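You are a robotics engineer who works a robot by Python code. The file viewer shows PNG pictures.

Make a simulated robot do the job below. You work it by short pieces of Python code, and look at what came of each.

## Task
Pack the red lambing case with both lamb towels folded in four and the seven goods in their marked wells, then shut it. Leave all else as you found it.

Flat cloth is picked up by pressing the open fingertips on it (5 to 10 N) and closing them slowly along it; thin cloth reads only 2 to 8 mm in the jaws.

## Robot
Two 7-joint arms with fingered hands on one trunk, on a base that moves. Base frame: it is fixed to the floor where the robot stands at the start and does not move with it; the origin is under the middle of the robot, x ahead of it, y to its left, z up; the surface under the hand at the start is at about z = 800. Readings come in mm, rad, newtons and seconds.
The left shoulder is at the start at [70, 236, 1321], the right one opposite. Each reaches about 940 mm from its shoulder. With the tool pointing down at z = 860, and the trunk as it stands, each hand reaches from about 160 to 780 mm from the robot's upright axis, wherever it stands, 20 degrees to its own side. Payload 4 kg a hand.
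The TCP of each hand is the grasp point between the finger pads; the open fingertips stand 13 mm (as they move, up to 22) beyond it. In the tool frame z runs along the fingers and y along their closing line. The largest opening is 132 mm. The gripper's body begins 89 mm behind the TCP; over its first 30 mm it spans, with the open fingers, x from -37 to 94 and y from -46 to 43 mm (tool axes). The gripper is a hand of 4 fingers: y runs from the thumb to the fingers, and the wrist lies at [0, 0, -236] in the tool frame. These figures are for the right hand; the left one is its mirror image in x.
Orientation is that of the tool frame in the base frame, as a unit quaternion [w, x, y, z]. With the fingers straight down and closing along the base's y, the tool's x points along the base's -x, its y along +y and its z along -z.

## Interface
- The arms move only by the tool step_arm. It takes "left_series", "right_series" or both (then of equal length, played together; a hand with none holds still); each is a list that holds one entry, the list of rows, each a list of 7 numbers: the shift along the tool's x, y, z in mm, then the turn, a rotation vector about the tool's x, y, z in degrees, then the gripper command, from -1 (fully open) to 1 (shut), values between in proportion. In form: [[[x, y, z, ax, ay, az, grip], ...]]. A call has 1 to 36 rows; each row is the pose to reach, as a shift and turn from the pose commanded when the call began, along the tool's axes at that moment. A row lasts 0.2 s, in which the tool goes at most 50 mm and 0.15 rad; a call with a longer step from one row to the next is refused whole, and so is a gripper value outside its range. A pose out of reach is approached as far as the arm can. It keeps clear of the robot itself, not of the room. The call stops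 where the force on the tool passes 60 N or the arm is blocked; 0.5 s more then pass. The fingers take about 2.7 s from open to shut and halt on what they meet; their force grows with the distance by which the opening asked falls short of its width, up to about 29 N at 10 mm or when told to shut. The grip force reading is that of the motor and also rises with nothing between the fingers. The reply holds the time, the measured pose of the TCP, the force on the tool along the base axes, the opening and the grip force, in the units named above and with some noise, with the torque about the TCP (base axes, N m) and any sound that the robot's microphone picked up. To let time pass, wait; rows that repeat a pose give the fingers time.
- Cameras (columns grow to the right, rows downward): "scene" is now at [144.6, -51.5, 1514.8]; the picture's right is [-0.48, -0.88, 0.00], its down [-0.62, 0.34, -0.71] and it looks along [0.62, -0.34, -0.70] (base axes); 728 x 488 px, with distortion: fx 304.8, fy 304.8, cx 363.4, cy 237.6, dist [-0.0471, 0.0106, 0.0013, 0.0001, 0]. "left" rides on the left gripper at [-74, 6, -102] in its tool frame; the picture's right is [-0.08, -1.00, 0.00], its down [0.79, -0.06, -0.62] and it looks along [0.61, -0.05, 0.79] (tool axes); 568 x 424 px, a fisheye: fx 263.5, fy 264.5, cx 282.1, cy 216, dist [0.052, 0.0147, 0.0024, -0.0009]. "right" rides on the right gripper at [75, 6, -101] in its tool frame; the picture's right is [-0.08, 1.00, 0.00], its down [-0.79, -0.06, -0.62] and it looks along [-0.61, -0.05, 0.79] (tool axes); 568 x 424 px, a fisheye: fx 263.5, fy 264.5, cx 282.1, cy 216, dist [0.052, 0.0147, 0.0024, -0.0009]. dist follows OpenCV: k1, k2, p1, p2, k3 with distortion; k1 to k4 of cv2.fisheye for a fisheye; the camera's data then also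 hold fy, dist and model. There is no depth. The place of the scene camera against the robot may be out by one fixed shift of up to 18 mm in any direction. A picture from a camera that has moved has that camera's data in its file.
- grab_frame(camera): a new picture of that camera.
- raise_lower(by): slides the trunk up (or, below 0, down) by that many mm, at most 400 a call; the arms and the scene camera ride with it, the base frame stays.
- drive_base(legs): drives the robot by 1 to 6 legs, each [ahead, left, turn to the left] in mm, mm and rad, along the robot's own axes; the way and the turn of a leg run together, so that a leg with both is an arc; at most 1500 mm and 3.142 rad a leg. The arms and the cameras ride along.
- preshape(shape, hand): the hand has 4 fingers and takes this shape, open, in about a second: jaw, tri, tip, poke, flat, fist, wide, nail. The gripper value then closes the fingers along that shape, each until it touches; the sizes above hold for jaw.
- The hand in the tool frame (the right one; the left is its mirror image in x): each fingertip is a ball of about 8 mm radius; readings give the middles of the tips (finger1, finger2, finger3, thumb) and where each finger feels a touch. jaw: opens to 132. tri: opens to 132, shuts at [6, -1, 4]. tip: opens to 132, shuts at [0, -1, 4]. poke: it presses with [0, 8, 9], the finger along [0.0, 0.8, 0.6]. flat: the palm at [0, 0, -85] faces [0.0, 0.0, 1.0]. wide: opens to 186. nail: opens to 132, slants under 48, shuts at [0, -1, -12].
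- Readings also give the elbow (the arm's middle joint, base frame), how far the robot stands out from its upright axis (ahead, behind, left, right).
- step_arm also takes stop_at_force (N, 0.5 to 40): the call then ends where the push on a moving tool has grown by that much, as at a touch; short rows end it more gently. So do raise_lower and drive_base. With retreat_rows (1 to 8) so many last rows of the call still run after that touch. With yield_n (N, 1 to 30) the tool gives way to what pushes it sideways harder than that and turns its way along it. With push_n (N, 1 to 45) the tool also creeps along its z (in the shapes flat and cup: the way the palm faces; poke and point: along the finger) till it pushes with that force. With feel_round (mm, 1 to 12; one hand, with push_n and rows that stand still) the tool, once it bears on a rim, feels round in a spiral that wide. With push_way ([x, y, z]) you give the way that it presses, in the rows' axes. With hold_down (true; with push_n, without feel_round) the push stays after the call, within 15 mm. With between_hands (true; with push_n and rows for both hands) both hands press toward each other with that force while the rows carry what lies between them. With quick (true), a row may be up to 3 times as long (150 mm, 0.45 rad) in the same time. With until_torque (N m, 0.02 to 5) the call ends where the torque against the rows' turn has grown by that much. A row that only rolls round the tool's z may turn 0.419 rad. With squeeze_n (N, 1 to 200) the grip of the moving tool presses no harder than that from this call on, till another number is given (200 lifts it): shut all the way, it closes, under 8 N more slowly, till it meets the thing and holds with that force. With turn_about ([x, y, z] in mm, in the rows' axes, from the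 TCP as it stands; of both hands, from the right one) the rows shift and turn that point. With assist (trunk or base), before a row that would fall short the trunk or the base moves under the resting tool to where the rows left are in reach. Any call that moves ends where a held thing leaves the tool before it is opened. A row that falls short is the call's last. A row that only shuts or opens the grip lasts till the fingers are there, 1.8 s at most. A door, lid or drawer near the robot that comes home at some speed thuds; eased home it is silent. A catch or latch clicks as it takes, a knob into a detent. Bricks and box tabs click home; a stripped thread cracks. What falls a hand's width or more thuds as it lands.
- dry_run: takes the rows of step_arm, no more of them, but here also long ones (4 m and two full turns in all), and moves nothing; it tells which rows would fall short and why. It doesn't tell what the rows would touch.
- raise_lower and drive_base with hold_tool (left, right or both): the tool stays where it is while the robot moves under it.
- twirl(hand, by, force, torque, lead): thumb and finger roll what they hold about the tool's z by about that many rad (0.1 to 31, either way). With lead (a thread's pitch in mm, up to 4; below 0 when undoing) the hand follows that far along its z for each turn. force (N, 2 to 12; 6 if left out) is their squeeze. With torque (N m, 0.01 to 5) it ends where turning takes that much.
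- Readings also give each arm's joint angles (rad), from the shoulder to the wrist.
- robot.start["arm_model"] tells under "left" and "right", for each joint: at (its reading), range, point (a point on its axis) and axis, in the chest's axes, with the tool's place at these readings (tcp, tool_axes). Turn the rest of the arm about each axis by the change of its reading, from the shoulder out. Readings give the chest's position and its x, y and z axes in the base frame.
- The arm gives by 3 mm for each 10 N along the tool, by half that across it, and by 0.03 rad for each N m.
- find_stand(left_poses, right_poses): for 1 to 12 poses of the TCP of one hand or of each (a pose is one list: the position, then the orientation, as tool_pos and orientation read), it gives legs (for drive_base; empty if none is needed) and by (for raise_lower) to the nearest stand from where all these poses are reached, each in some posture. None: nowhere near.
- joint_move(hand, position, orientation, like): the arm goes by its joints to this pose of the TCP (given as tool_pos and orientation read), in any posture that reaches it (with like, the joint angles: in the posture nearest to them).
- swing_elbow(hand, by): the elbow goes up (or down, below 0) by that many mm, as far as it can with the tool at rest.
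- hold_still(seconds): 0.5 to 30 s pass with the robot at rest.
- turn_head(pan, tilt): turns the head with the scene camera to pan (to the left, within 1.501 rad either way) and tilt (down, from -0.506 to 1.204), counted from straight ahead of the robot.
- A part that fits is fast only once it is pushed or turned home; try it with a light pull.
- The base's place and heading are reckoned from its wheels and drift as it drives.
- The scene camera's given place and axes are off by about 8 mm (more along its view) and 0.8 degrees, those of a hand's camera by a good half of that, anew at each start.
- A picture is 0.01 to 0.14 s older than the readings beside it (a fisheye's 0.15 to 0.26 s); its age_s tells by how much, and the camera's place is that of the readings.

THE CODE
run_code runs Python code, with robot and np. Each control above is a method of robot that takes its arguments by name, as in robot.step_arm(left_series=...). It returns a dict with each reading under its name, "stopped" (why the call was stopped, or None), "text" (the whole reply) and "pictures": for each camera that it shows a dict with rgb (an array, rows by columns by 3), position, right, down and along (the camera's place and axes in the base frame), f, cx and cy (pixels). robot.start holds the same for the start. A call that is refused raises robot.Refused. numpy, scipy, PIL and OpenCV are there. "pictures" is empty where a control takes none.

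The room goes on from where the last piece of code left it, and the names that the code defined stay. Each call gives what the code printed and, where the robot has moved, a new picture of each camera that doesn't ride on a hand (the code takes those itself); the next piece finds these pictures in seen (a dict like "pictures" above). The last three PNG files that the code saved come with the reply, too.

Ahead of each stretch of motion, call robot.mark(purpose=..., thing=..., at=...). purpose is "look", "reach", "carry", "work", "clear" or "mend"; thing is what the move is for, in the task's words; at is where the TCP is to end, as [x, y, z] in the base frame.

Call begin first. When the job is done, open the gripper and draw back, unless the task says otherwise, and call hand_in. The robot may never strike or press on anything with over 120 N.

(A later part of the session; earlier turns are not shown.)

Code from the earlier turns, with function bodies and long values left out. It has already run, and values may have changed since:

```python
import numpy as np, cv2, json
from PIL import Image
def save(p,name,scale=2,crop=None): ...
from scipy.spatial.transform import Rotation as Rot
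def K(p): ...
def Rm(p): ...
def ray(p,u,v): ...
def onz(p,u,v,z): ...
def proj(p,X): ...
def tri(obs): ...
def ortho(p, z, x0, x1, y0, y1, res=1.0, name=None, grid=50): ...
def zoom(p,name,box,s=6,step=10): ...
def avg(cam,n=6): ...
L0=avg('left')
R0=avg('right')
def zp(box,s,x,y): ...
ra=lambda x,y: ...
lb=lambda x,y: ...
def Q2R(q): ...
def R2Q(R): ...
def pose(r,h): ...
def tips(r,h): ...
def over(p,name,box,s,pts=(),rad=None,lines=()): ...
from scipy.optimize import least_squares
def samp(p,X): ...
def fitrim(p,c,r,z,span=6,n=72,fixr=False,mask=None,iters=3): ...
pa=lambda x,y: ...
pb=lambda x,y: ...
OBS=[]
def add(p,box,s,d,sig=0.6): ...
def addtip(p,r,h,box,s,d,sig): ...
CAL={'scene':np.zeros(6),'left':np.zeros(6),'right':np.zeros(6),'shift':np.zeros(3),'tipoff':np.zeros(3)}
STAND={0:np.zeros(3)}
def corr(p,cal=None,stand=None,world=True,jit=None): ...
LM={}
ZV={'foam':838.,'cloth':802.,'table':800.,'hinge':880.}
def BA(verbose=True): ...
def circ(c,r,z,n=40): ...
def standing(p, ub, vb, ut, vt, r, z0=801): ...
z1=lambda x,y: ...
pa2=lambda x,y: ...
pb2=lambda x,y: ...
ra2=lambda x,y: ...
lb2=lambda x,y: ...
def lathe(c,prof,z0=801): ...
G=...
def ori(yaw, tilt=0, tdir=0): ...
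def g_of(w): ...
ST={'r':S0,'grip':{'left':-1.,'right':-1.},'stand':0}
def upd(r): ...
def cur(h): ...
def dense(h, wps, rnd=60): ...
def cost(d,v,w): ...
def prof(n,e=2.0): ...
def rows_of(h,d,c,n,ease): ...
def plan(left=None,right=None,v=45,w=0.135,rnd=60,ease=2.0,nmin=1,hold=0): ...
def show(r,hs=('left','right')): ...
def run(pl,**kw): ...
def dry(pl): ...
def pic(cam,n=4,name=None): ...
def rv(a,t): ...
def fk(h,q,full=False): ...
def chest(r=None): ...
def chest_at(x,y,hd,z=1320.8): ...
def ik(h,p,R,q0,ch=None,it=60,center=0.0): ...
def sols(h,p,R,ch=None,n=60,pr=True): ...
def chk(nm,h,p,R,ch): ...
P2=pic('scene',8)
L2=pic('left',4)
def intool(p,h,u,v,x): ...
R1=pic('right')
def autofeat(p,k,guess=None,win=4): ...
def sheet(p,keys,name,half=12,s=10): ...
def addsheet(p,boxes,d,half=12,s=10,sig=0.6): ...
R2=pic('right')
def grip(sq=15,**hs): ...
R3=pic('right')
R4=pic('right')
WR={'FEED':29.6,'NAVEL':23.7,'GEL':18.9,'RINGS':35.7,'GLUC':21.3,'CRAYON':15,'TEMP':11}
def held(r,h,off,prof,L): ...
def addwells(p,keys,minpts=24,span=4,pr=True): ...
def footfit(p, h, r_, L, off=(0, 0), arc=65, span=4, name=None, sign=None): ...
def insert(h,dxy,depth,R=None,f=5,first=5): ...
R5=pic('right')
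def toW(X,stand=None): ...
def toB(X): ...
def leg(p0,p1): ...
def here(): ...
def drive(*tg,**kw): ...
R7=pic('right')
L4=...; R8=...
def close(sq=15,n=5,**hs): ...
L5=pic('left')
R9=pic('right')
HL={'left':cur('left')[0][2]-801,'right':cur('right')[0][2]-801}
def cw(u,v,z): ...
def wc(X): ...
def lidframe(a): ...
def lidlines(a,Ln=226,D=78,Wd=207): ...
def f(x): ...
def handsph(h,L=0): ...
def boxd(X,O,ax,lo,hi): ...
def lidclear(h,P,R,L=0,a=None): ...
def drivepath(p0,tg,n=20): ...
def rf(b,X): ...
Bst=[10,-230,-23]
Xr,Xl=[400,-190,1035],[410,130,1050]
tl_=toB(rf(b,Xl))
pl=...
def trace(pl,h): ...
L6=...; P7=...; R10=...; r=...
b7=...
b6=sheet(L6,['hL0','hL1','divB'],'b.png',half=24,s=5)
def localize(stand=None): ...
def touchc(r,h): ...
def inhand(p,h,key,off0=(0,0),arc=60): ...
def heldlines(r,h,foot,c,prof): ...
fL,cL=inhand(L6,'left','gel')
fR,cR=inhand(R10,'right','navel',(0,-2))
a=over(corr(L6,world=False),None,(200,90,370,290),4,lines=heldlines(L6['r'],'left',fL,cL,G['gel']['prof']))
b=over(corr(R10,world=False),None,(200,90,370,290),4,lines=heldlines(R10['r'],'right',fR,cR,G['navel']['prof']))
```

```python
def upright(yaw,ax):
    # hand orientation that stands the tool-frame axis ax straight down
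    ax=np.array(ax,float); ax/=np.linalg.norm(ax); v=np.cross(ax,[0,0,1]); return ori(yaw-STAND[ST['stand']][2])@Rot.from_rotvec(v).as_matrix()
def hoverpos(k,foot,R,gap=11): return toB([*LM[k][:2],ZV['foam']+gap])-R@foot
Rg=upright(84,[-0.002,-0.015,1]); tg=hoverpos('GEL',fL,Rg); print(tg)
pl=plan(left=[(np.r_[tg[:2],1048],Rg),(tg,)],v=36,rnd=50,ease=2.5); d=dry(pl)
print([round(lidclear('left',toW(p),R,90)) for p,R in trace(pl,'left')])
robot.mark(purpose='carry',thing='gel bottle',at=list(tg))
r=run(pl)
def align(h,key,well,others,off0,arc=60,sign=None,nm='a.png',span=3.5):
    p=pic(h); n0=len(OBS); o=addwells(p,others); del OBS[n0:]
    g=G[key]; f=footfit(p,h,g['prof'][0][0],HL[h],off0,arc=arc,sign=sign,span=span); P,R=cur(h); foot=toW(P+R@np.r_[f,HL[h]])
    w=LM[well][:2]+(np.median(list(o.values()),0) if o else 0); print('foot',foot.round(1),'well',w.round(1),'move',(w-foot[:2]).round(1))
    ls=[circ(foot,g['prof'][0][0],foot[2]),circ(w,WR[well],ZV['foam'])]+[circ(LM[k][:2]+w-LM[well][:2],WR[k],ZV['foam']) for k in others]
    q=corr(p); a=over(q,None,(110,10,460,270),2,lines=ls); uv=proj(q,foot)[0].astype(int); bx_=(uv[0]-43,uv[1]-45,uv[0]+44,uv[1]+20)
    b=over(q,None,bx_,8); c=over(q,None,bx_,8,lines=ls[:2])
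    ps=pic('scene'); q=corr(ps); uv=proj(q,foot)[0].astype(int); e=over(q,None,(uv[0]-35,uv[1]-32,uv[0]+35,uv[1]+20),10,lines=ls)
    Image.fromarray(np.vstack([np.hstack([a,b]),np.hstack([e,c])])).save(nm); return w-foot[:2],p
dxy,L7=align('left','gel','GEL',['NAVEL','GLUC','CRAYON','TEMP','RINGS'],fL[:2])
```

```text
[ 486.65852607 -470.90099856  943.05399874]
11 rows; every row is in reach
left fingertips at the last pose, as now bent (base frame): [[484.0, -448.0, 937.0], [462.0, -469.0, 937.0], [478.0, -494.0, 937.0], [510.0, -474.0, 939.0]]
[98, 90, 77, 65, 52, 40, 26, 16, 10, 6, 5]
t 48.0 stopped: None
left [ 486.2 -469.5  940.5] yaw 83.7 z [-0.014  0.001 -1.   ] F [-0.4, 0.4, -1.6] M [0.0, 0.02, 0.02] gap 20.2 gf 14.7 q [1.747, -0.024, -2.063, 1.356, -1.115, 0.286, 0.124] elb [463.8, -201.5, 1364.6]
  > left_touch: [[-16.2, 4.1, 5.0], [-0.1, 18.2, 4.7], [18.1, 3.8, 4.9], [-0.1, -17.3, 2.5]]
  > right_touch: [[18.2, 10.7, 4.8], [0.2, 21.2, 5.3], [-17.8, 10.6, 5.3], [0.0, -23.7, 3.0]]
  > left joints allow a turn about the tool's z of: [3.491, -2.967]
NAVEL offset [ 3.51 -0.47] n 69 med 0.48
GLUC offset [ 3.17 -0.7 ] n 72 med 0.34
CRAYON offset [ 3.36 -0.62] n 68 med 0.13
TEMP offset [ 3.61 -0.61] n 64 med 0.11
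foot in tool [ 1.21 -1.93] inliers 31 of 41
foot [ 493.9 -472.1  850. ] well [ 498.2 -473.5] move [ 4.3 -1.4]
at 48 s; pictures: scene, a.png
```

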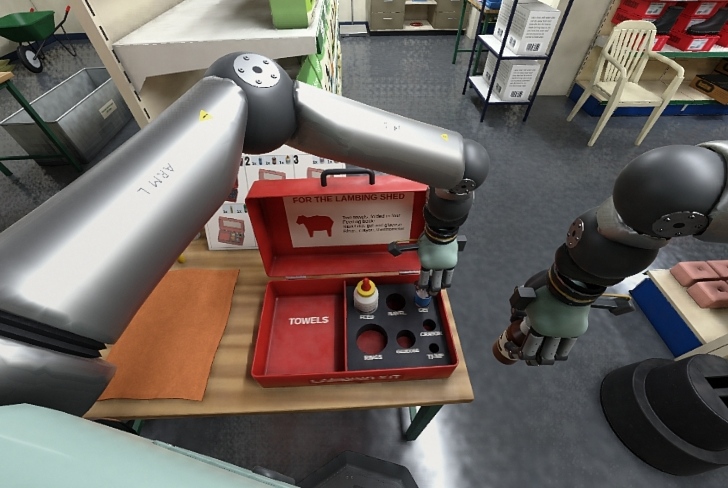

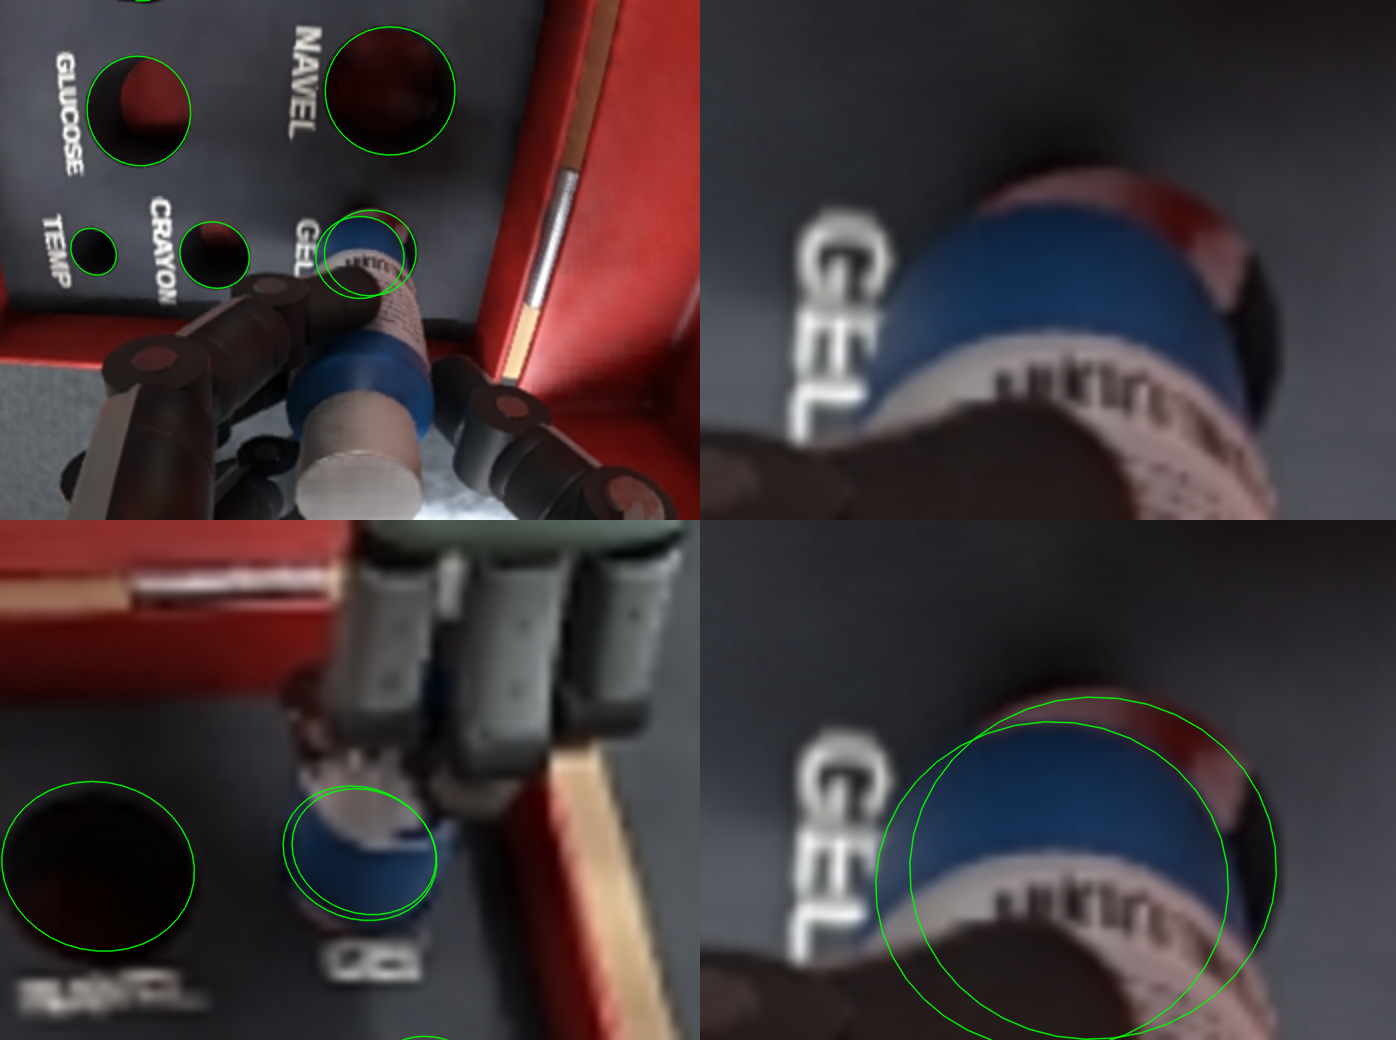

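```python
robot.mark(purpose='carry',thing='gel bottle',at=list(cur('left')[0]+[4.5,-1,-45]))
r=insert('left',(4.5,-1.0),50,first=3)
L8=pic('left'); zoom(L8,'a.png',(130,40,440,300),3)
```

```text
t 51.1 stopped: stopped in row 12 (left hand): the force on the tool changed by as much as was asked; the commanded pose now lies on the row's line, as far along as the tool got
left [ 490.2 -474.2  896.2] yaw 83.7 z [-0.014  0.001 -1.   ] F [0.2, 0.3, -0.7] M [0.01, 0.02, -0.01] gap 20.3 gf 14.8 q [1.663, -0.061, -2.124, 1.269, -1.054, 0.26, 0.094] elb [456.8, -213.5, 1336.3]
  > left_touch: [[-16.7, 2.7, 4.7], [0.5, 17.9, 5.1], [18.1, 3.8, 5.0], [-0.2, -18.3, 2.2]]
  > right_touch: [[17.8, 10.8, 4.8], [-0.1, 20.8, 5.4], [-17.9, 11.3, 5.0], [0.2, -23.8, 3.5]]
  > left joints allow a turn about the tool's z of: [3.316, -3.142]
  > stopped in row 12 (left hand): the force on the tool changed by as much as was asked; the commanded pose now lies on the row's line, as far along as the tool got
sank 44.3
at 51 s; pictures: scene, a.png
```

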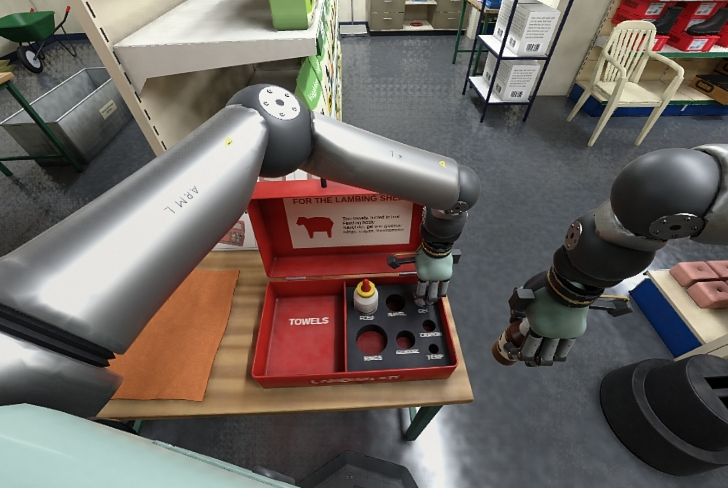

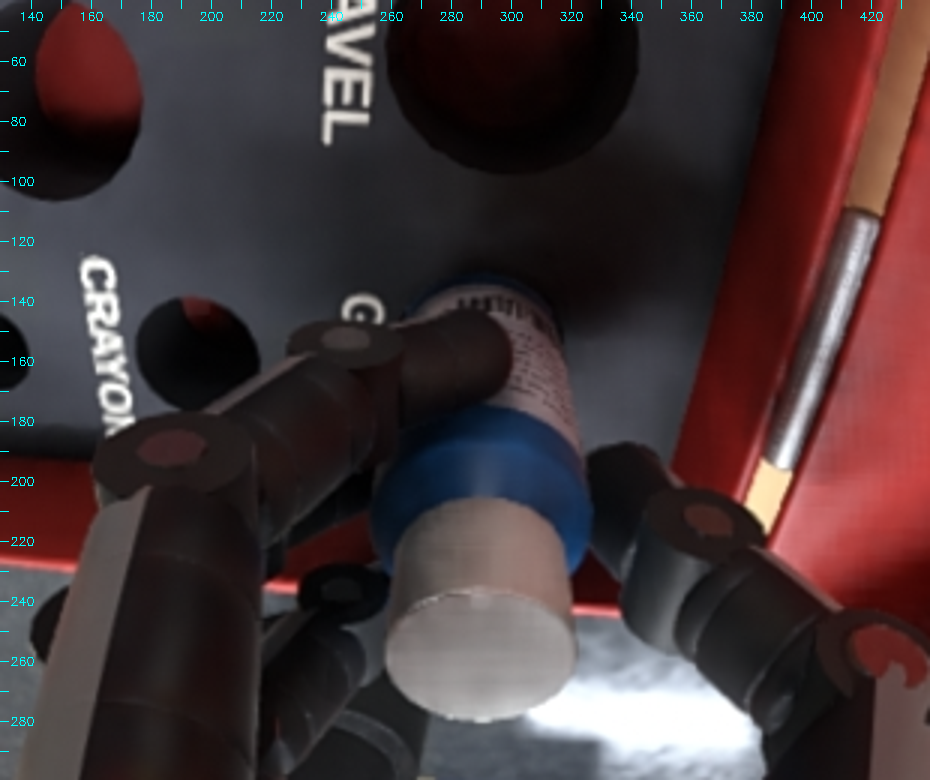

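```python
def openrows(pl,h,w):
    for k in pl:
        hh=k.split('_')[0]; pl[k][0].insert(0,[0,0,0,0,0,0,g_of(w) if hh==h else ST['grip'][hh]])
    return pl
def handsep(pl):
    out=[]
    tl=trace(pl,'left') if 'left_series' in pl else None; tr=trace(pl,'right') if 'right_series' in pl else None
    n=len(tl or tr); tl=tl or [cur('left')]*n; tr=tr or [cur('right')]*n
    for (a,Ra),(b,Rb) in zip(tl,tr):
        Ca,ra_=handsph('left');Cb,rb=handsph('right'); A=a+Ca@Ra.T; B_=b+Cb@Rb.T
        out.append(round(float((np.linalg.norm(A[:,None]-B_[None],axis=2)-ra_[:,None]-rb[None]).min())))
    return out
P,R=cur('left'); ST['grip']['left']=g_of(48)
Rn=upright(84,[-0.004,-0.015,1]); tg=hoverpos('NAVEL',fR,Rn)+[2.5,0,0]; b=here(); tl_=toB(rf(b,[400,215,1030]))
Pr,_=cur('right')
pl=plan(left=[(P+[0,0,100],None,48),(toB([440,-330,1030]),ori(70),70),(tl_,ori(55),88)],right=[(Pr+[10,3,0],),(np.r_[tg[:2],1035],Rn),(tg,)],v=38,rnd=45,ease=2.5)
pl=openrows(pl,'left',48); d=dry(pl); print(handsep(pl)); print([p.round().tolist() for p,R in trace(pl,'left')]); print([p.round().tolist() for p,R in trace(pl,'right')])
```

```text
14 rows; right hand would fall short: row 9 (row 9: the arm would meet the other arm; short by 25.0 mm and 0.017 rad; the last pose is in reach with the trunk moved by -400.0 mm; with assist the robot looks for a place from which the rows are in reach)
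left fingertips at the last pose, as now bent (base frame): [[466.0, -161.0, 1025.0], [438.0, -169.0, 1025.0], [440.0, -199.0, 1025.0], [477.0, -196.0, 1027.0]]
right fingertips at the last pose, as now bent (base frame): [[480.0, -428.0, 922.0], [470.0, -404.0, 922.0], [484.0, -382.0, 922.0], [527.0, -410.0, 923.0]]
[100, 93, 74, 41, 12, -19, -37, -32, -10, 17, 52, 84, 104, 111]
[[490.0, -474.0, 896.0], [490.0, -474.0, 904.0], [490.0, -474.0, 926.0], [490.0, -473.0, 962.0], [484.0, -458.0, 994.0], [471.0, -426.0, 1007.0], [458.0, -392.0, 1015.0], [446.0, -359.0, 1023.0], [439.0, -323.0, 1028.0], [440.0, -286.0, 1030.0], [446.0, -250.0, 1030.0], [452.0, -214.0, 1030.0], [455.0, -192.0, 1030.0], [457.0, -185.0, 1030.0]]
[[297.0, -557.0, 1036.0], [303.0, -555.0, 1036.0], [319.0, -545.0, 1036.0], [345.0, -525.0, 1035.0], [370.0, -505.0, 1035.0], [396.0, -486.0, 1035.0], [421.0, -466.0, 1035.0], [447.0, -446.0, 1035.0], [472.0, -427.0, 1034.0], [492.0, -411.0, 1016.0], [497.0, -408.0, 985.0], [497.0, -408.0, 953.0], [497.0, -408.0, 933.0], [497.0, -408.0, 927.0]]
at 51 s; pictures: scene
```

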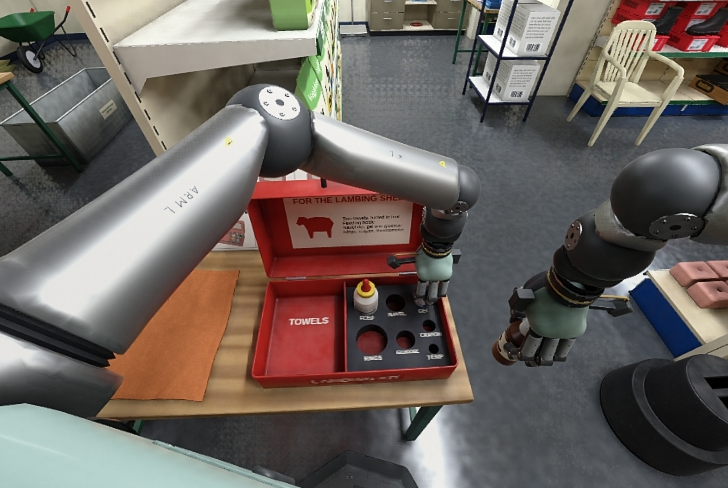

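```python
def stagger(pls,delays,g0=None):
    out={}
    for pl_,dl in zip(pls,delays):
        for k,v in pl_.items():
            h=k.split('_')[0]; out[k]=[[[0,0,0,0,0,0,ST['grip'][h]] for i in range(dl)]+v[0]]
    n=max(len(v[0]) for v in out.values())
    for k in out: out[k][0]+=[list(out[k][0][-1]) for i in range(n-len(out[k][0]))]
    return out
pa_=openrows(plan(left=[(P+[0,0,100],None,48),(toB([440,-330,1030]),ori(70),70),(tl_,ori(55),88)],v=42,rnd=45,ease=2),'left',48)
pb_=plan(right=[(np.r_[tg[:2],1035],Rn),(tg,)],v=38,rnd=45,ease=2.5)
pl=stagger([pa_,pb_],[0,6]); d=dry(pl); print(handsep(pl))
if 'every row' in d['text'] and min(handsep(pl))>40:
    robot.mark(purpose='carry',thing='navel dip',at=list(tg))
    r=run(pl)
    dxy,R11=align('right','navel','NAVEL',['GLUC','CRAYON','TEMP','RINGS'],fR[:2])
```

```text
18 rows; every row is in reach
left fingertips at the last pose, as now bent (base frame): [[466.0, -161.0, 1025.0], [438.0, -169.0, 1025.0], [440.0, -199.0, 1025.0], [477.0, -196.0, 1027.0]]
right fingertips at the last pose, as now bent (base frame): [[480.0, -428.0, 922.0], [470.0, -404.0, 922.0], [484.0, -382.0, 922.0], [527.0, -410.0, 923.0]]
[100, 99, 100, 99, 99, 107, 114, 107, 104, 113, 127, 135, 128, 112, 109, 110, 110, 111]
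t 56.9 stopped: None
left [ 457.7 -181.  1031.4] yaw 55.3 z [ 0.003 -0.001 -1.   ] F [-0.6, -0.3, 0.6] M [0.0, -0.01, 0.0] gap 83.9 gf 0.1 q [2.091, 0.81, -2.126, 2.314, -1.215, 0.147, -0.339] elb [466.8, 88.6, 1437.9]
right [ 496.  -406.3  926.2] yaw 83.5 z [-0.014 -0.005 -1.   ] F [-0.3, 0.2, -1.5] M [-0.02, 0.04, 0.04] gap 33.4 gf 14.6 q [1.714, 0.003, -2.061, 1.421, -1.115, 0.216, -0.435] elb [302.5, -577.8, 1358.3]
  > right_touch: [[17.8, 10.0, 6.0], [-0.6, 20.3, 4.4], [-18.7, 11.2, 5.2], [-0.5, -25.0, 3.8]]
  > left joints allow a turn about the tool's z of: [2.618, -3.316]
  > right joints allow a turn about the tool's z of: [3.491, -2.793]
GLUC offset [ 1.23 -2.17] n 72 med 0.32
CRAYON offset [ 1.53 -2.23] n 70 med 0.3
TEMP offset [ 1.56 -2.13] n 66 med 0.13
foot in tool [-0.22 -1.83] inliers 36 of 41
foot [ 503.7 -407.8  851.9] well [ 503.4 -410.4] move [-0.3 -2.5]
at 57 s; pictures: scene, a.png
```

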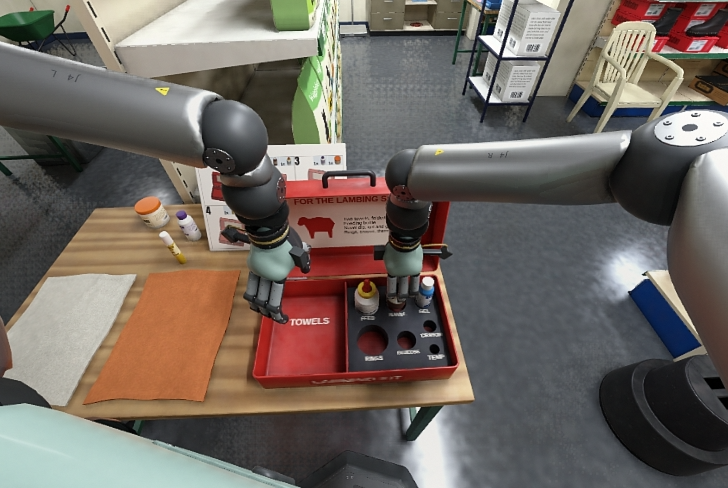

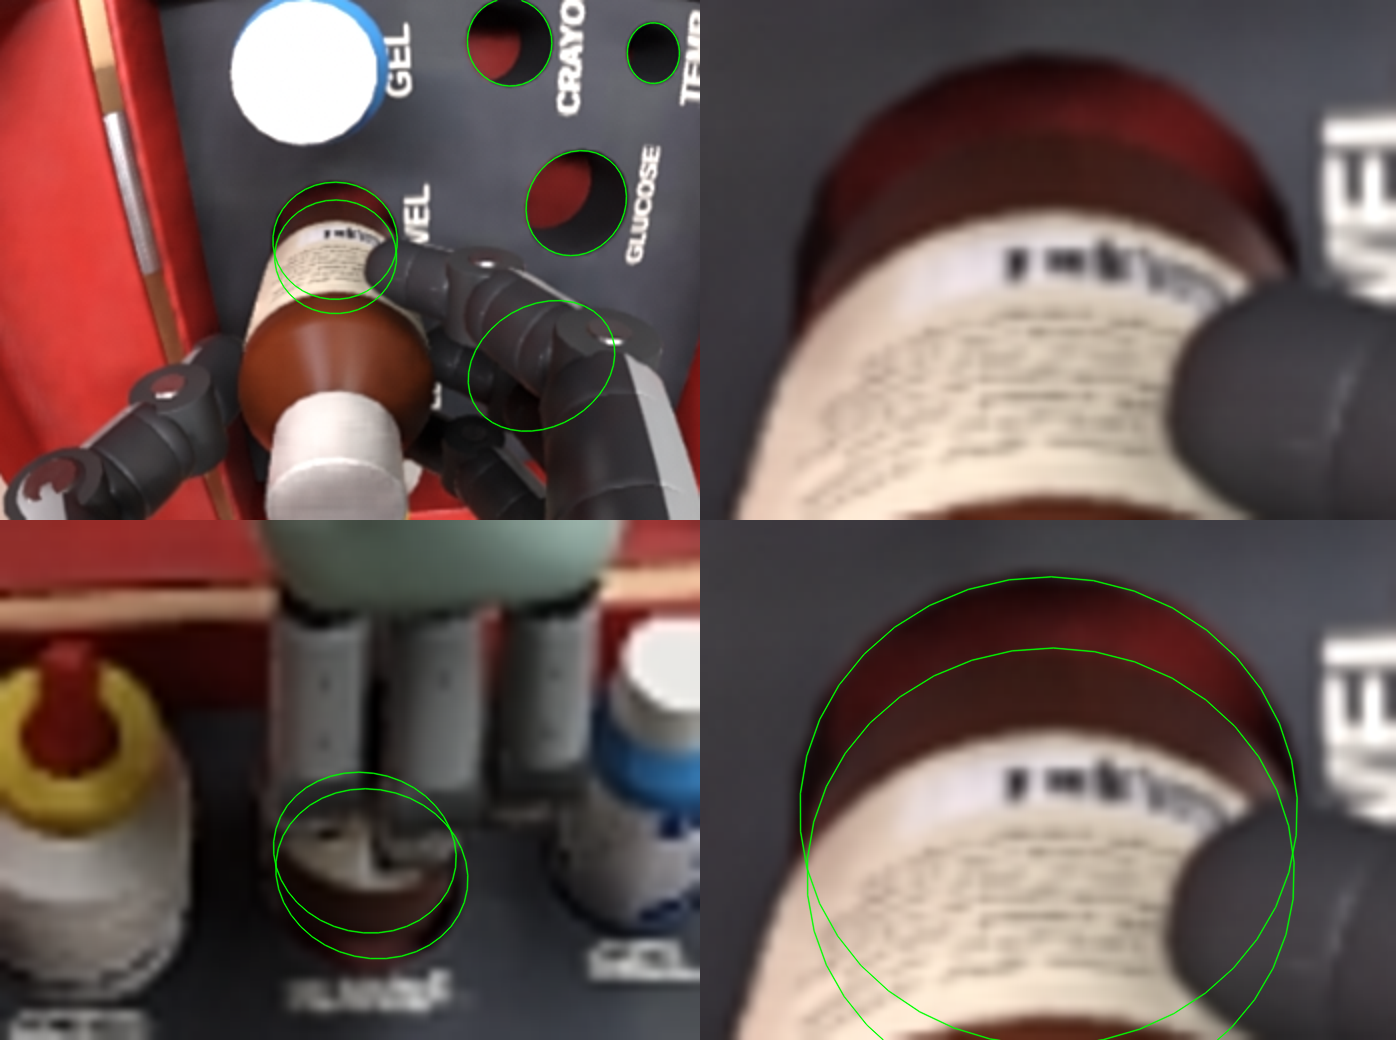

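```python
for p,h in((R0,'right'),(R1,'right'),(R2,'right'),(R3,'right'),(R4,'right'),(R5,'right'),(R8,'right'),(R9,'right'),(R11,'right'),(L0,'left'),(L2,'left'),(L4,'left'),(L5,'left'),(L6,'left'),(L7,'left'),(L8,'left')):
    P,R=pose(p['r'],h); print(p['name'],(R.T@(p['position']-P)).round(1))
robot.mark(purpose='carry',thing='navel dip',at=list(cur('right')[0]+[-.3,-2.2,-46]))
r=insert('right',(-.3,-2.2),52,first=3)
R12=pic('right'); zoom(R12,'a.png',(130,40,440,300),3)
```

```text
R0 [  76.3    5.7 -100.3]
R4 [  75.3    3.  -100.6]
R6 [  75.2    3.3 -100.6]
R8 [  75.2    3.3 -100.7]
R9 [  75.7    4.  -101.3]
R11 [  74.4    4.6 -100.2]
R18 [ 74.9   6.7 -99.2]
R20 [  75.4    5.5 -101.5]
R27 [  75.9    6.2 -100.5]
L0 [ -73.8    5.8 -102.8]
L3 [ -74.6    7.8 -100.8]
L17 [ -74.5    6.5 -102.8]
L19 [ -74.5    6.8 -101.7]
L22 [ -72.5    5.6 -100.1]
L24 [ -72.7    6.3 -102.7]
L26 [ -74.3    5.6 -102.2]
t 59.8 stopped: stopped in row 12 (right hand): the force on the tool changed by as much as was asked; the commanded pose now lies on the row's line, as far along as the tool got
right [ 495.3 -407.2  880.9] yaw 83.5 z [-0.014 -0.005 -1.   ] F [-0.8, -0.1, -0.1] M [-0.01, 0.0, 0.0] gap 33.4 gf 15.5 q [1.632, -0.014, -2.105, 1.361, -1.068, 0.171, -0.466] elb [308.2, -576.3, 1327.2]
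  > right_touch: [[19.0, 10.5, 4.1], [-0.8, 20.8, 4.1], [-18.6, 10.9, 5.1], [-0.1, -24.4, 3.4]]
  > right joints allow a turn about the tool's z of: [3.665, -2.793]
  > stopped in row 12 (right hand): the force on the tool changed by as much as was asked; the commanded pose now lies on the row's line, as far along as the tool got
sank 45.3
at 60 s; pictures: scene, a.png
```

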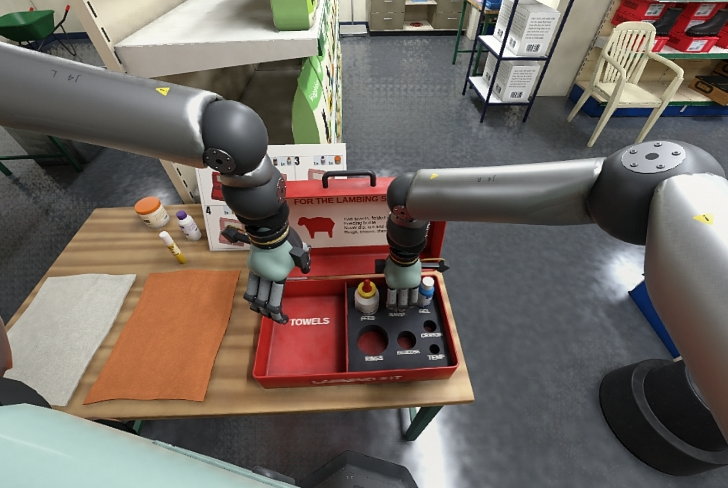

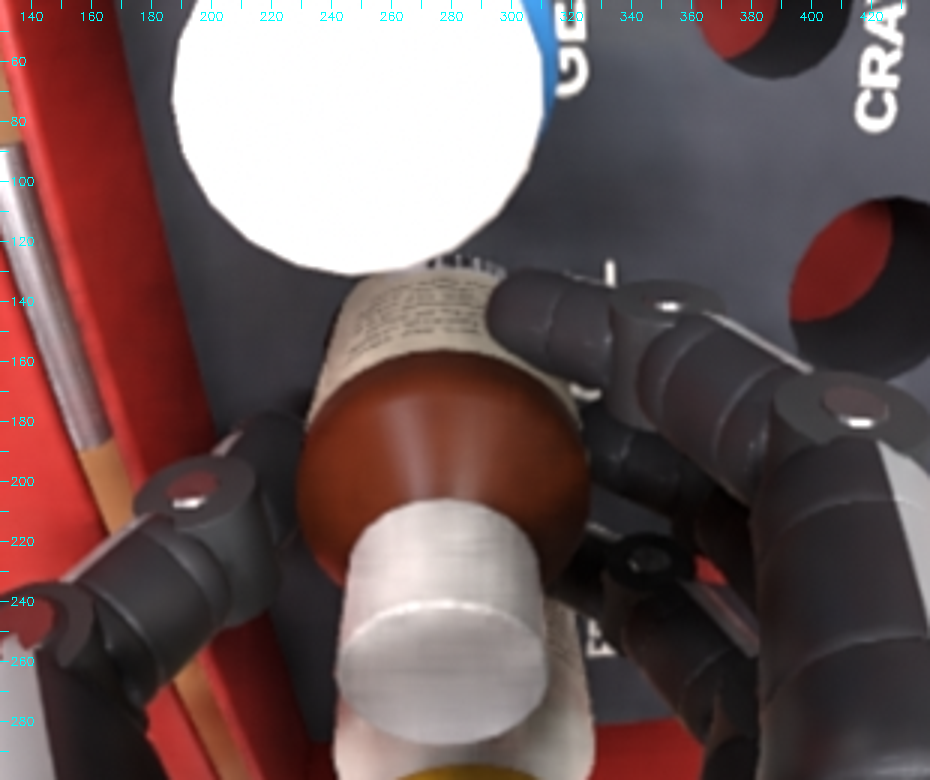

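```python
P8=pic('scene')
Image.fromarray(np.hstack([over(corr(P2),None,(340,0,600,200),3),over(corr(P8),None,(90,0,350,200),3)])).save('a.png')
print(onz(corr(P2),366,181,801),onz(corr(R7),86,96,801))
```

```text
[1021.07437597  221.0822775   801.        ] [1019.03783299  217.41026031  801.        ]
at 60 s; pictures: a.png
```

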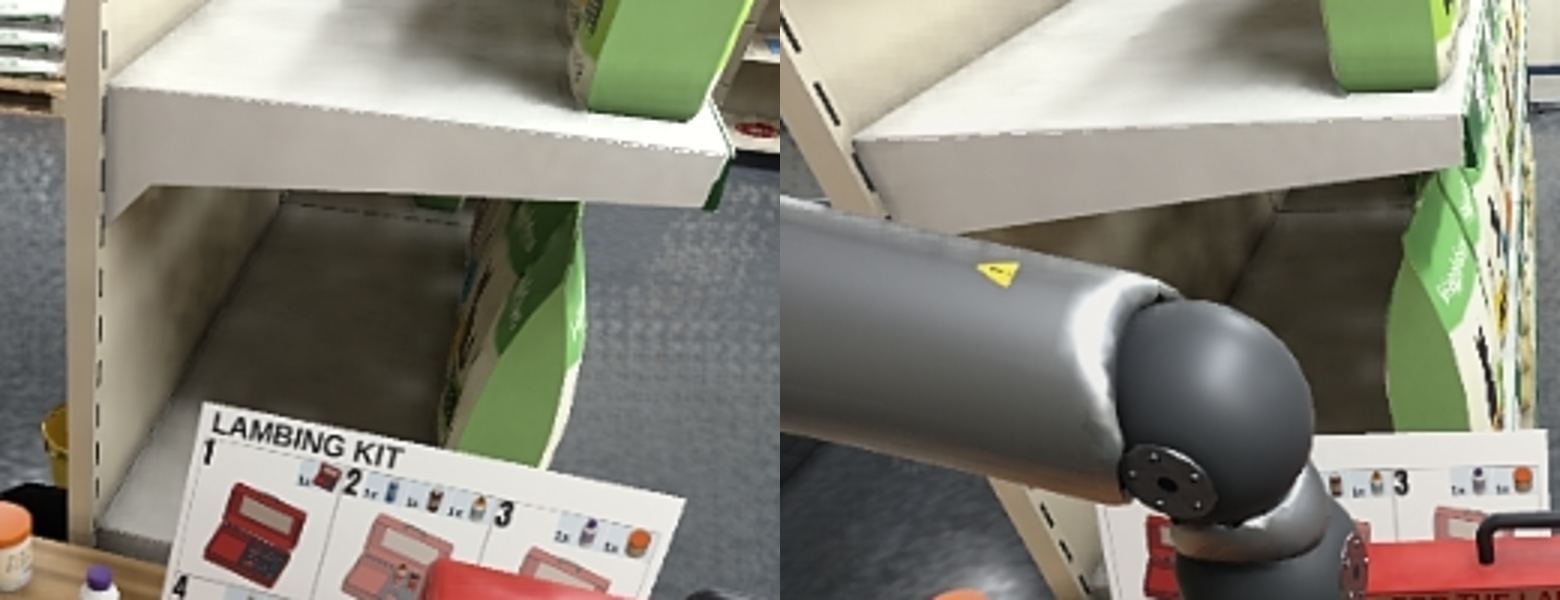

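```python
print('shelf corner',tri([(corr(P2),)+zp((340,0),3,108,85),(corr(P8),)+zp((90,0),3,853-780,141)]),tri([(corr(P2),)+zp((340,0),3,728,155),(corr(P8),)+zp((90,0),3,1463-780,116)]))
P,R=cur('right'); b=here(); Xr=[400,-190,1030]; tr_=toB(rf(b,Xr)); ST['grip']['right']=g_of(57)
pl=openrows(plan(right=[(P+[0,0,125],None,57),(tr_,ori(42),48)],v=42,rnd=45),'right',57); d=dry(pl)
print([p.round().tolist() for p,R in trace(pl,'right')])
A2=[275,170,0]; pth=drivepath(b,[[60,80,-4],A2],12)
Xl=Rot.from_euler('z',-b[2],degrees=True).apply(toW(cur('left')[0])-np.r_[b[:2],0])
print('right',[round(lidclear('right',rf(q,Xr),ori(q[2]+65))) for q in pth]); print('left',[round(lidclear('left',rf(q,Xl),ori(q[2]+78))) for q in pth])
for z in (0,150): chk('jar','left',[945,297,872+z],ori(78),chest_at(*A2)); chk('gluc','right',[851,158,872+z],ori(65),chest_at(*A2))
```

```text
shelf corner (array([1051.94277192,  203.49196538, 1286.61980629]), [0.6, 0.6]) (array([1003.28961438, -292.44538785, 1285.66875174]), [0.5, 0.5])
12 rows; every row is in reach
right fingertips at the last pose, as now bent (base frame): [[272.0, -565.0, 1023.0], [281.0, -540.0, 1025.0], [306.0, -534.0, 1024.0], [320.0, -583.0, 1025.0]]
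[[495.0, -407.0, 881.0], [495.0, -407.0, 891.0], [495.0, -407.0, 921.0], [495.0, -407.0, 962.0], [485.0, -415.0, 998.0], [457.0, -436.0, 1011.0], [425.0, -460.0, 1014.0], [393.0, -484.0, 1018.0], [361.0, -509.0, 1022.0], [329.0, -533.0, 1026.0], [305.0, -551.0, 1029.0], [297.0, -557.0, 1030.0]]
right [232, 206, 183, 169, 157, 146, 136, 128, 121, 115, 111, 107, 107, 88, 68, 48, 29, 9, -5, 8, 13, 20, 11, 12]
left [88, 85, 82, 82, 96, 123, 158, 196, 237, 278, 319, 358, 358, 360, 362, 366, 371, 377, 385, 393, 403, 413, 424, 436]
jar left err 0.0 margin 0.26 [ 1.46  0.03 -2.03  0.6  -1.21  0.31 -1.13] [ 686.  389. 1269.]
gluc right err 0.0 margin 0.28 [ 1.51  0.05 -1.97  1.12 -1.18  0.12 -0.03] [ 689.  -51. 1288.]
jar left err 0.0 margin 0.20 [ 1.8   0.11 -2.14  0.91 -1.27  0.51 -0.96] [ 684.  419. 1384.]
gluc right err 0.0 margin 0.27 [ 1.87  0.07 -2.05  1.34 -1.19  0.4   0.13] [ 678.  -61. 1413.]
at 60 s; pictures: scene
```

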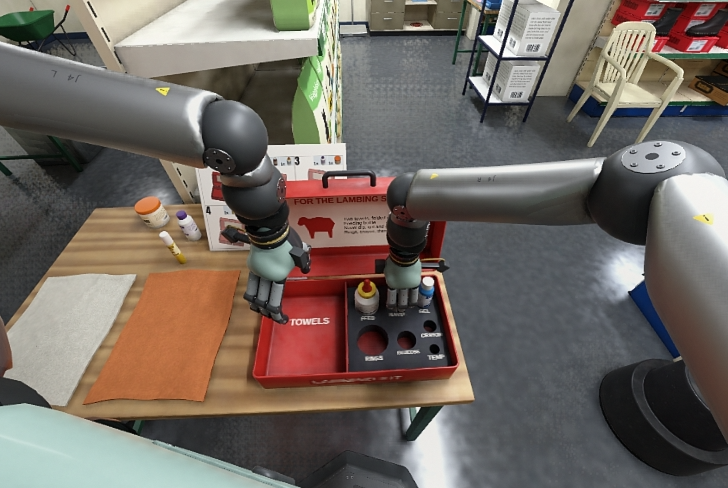

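```python
Xr=[385,-60,1030]; tr_=toB(rf(b,Xr))
for tgs in([A2],[[75,70,-5],A2]):
    pth=drivepath(b,tgs,14); print('right',[round(lidclear('right',rf(q,Xr),ori(q[2]+65))) for q in pth]); print('left',[round(lidclear('left',rf(q,Xl),ori(q[2]+78))) for q in pth])
pl=openrows(plan(right=[(P+[0,0,130],None,57),(tr_,ori(42),52)],v=42,rnd=45),'right',57); d=dry(pl); print(handsep(pl))
```

```text
right [188, 160, 133, 107, 82, 58, 36, 16, -3, -4, 39, 62, 92, 132]
left [88, 68, 49, 35, 56, 98, 134, 173, 212, 255, 299, 344, 390, 436]
right [188, 178, 168, 159, 151, 143, 137, 131, 126, 121, 118, 115, 114, 120, 120, 110, 103, 99, 99, 101, 107, 116, 115, 113, 114, 118, 124, 132]
left [88, 84, 81, 78, 79, 93, 115, 142, 173, 205, 238, 272, 303, 336, 336, 339, 343, 347, 353, 360, 367, 375, 384, 393, 403, 414, 425, 436]
12 rows; every row is in reach
right fingertips at the last pose, as now bent (base frame): [[309.0, -439.0, 1024.0], [318.0, -415.0, 1025.0], [343.0, -408.0, 1024.0], [357.0, -458.0, 1026.0]]
[116, 115, 114, 113, 110, 111, 114, 118, 125, 136, 147, 150]
at 60 s; pictures: scene
```

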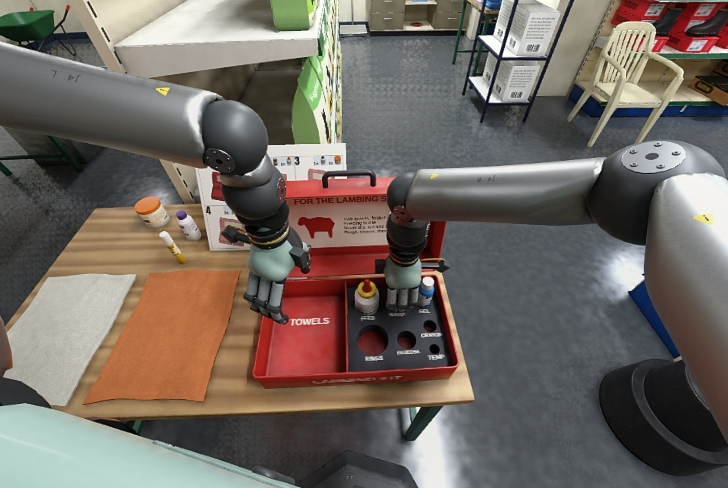

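```python
robot.mark(purpose='clear',thing='navel dip',at=list(tr_))
r=run(pl)
P9=pic('scene'); zoom(P9,'c.png',(320,250,470,390),5)
robot.mark(purpose='reach',thing='rings jar and glucose bottle',at=list(rf(A2,Xl)))
r=drive([100,60,-5],A2)
P10=pic('scene'); L9=pic('left'); R13=pic('right')
b10=sheet(P10,['wNL','wFR','wFL','oFL','oFR','tFL','capJ','capT','capG','cardL','cardTL','hL1'],'a.png',half=15,s=8)
a=np.array(Image.fromarray(L9['rgb']).resize((852,636))); b_=np.array(Image.fromarray(R13['rgb']).resize((852,636))); Image.fromarray(np.hstack([a,b_])).save('b.png')
```

```text
t 63.7 stopped: None
right [ 336.1 -435.3 1028.9] yaw 42.2 z [-0.004  0.    -1.   ] F [0.5, 1.1, 0.6] M [0.02, 0.02, -0.03] gap 52.6 gf 0.0 q [1.955, 0.365, -1.911, 2.196, -1.204, 0.176, 0.661] elb [226.3, -678.2, 1438.7]
  > right joints allow a turn about the tool's z of: [2.269, -3.665]
legs [[17.303, 302.423, 0.313], [170.089, 117.566, 0.087]] now [269.2 161.9   0.1]
t 67.7 stopped: None
left [ 667.7  380.3 1030.8] yaw 78.3 z [ 0.001 -0.002 -1.   ] F [-0.2, -0.3, 0.2] M [0.0, -0.01, 0.01] gap 83.9 gf 0.0 q [2.093, 0.81, -2.126, 2.314, -1.215, 0.148, -0.339] elb [570.8, 634.3, 1438.9]
right [ 654.3  101.8 1029.2] yaw 65.2 z [-0.003  0.001 -1.   ] F [0.3, -0.7, -0.6] M [0.0, 0.0, -0.02] gap 52.6 gf 0.1 q [1.953, 0.367, -1.909, 2.199, -1.204, 0.175, 0.661] elb [647.7, -166.8, 1437.2]
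at 68 s; pictures: scene, c.png, a.png, b.png
```

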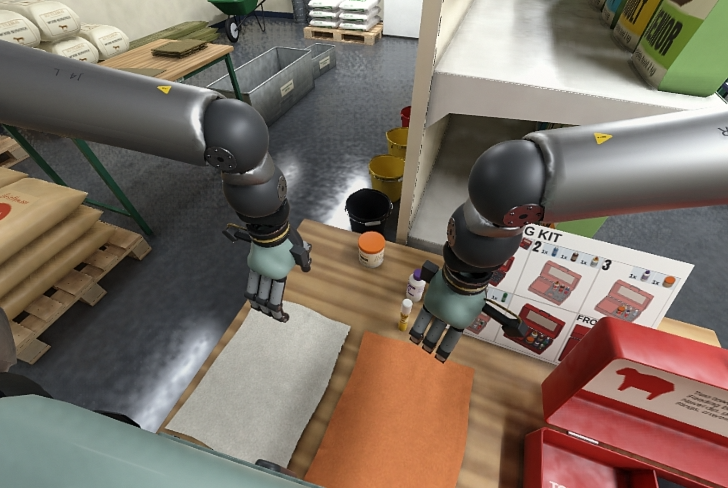

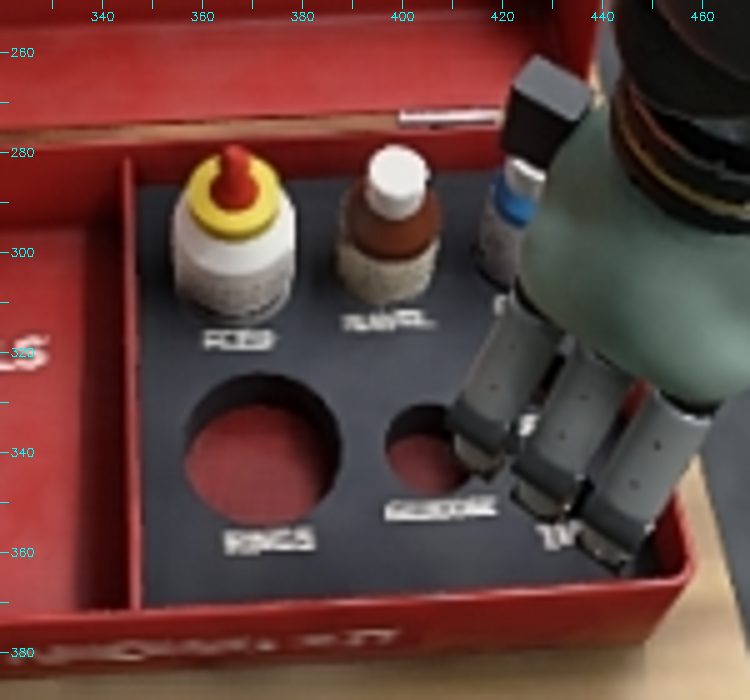

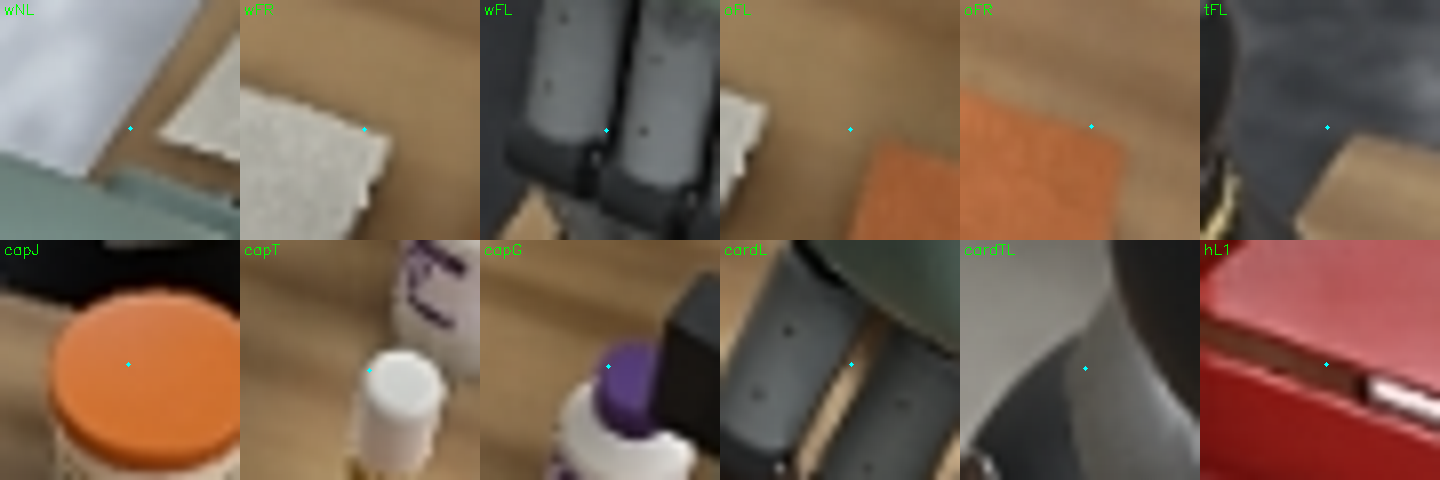

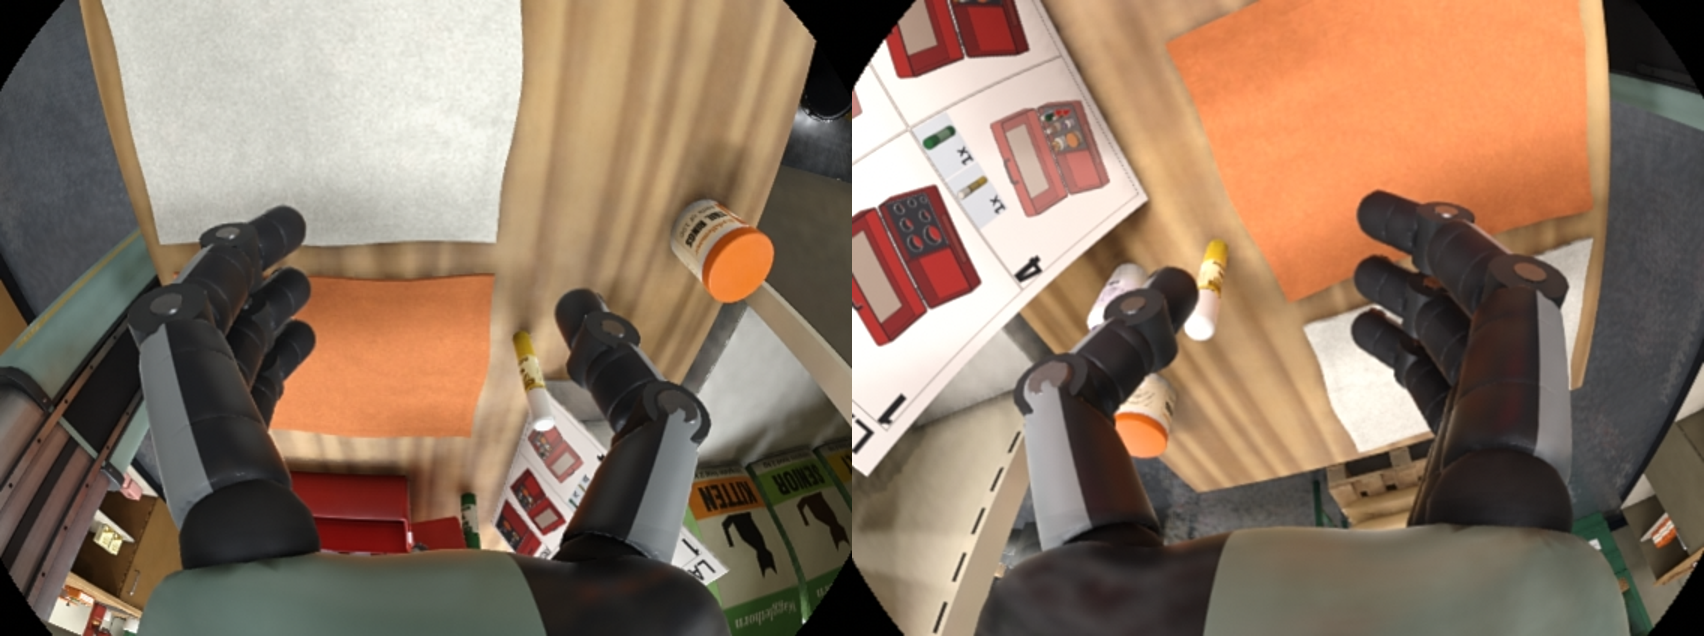

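```python
addsheet(P10,b10,dict(wNL=(156,134),wFR=(392,137),oFL=(883,140),oFR=(1129,146),tFL=(1354,135),capJ=(157,370),capT=(403,385),hL1=(1367,387)),half=15,s=8)
add(L9,(0,0),1.5,dict(wNR=(159,245),wFR=(497,242),oFL=(495,277),oFR=(470,436),capJ=(742,265),capT=(543,423)),.9)
add(R13,(0,0),1.5,dict(oFR=(1166-852,45),oFL=(1291-852,301),oNL=(1592-852,206),wFR=(1303-852,325),wFL=(1359-852,451),wNR=(1593-852,238),cardL=(1148-852,198),capT=(1199-852,328)),.9)
localize()
ls=sum([lathe(G[k]['c'],G[k]['prof']) for k in('jar','gluc','temp')],[])
a=over(corr(L9),None,(320,110,530,300),4,lines=ls); b_=over(corr(R13),None,(130,130,280,320),4,lines=ls); Image.fromarray(np.hstack([a,b_])).save('a.png')
zoom(R13,'b.png',(20,50,190,180),7)
zoom(L9,'c.png',(260,300,360,380),10)
```

```text
stand 3 [6.54 5.15 0.46] rms 0.96 here [270.9 169.1   0.3]
at 68 s; pictures: a.png, b.png, c.png
```

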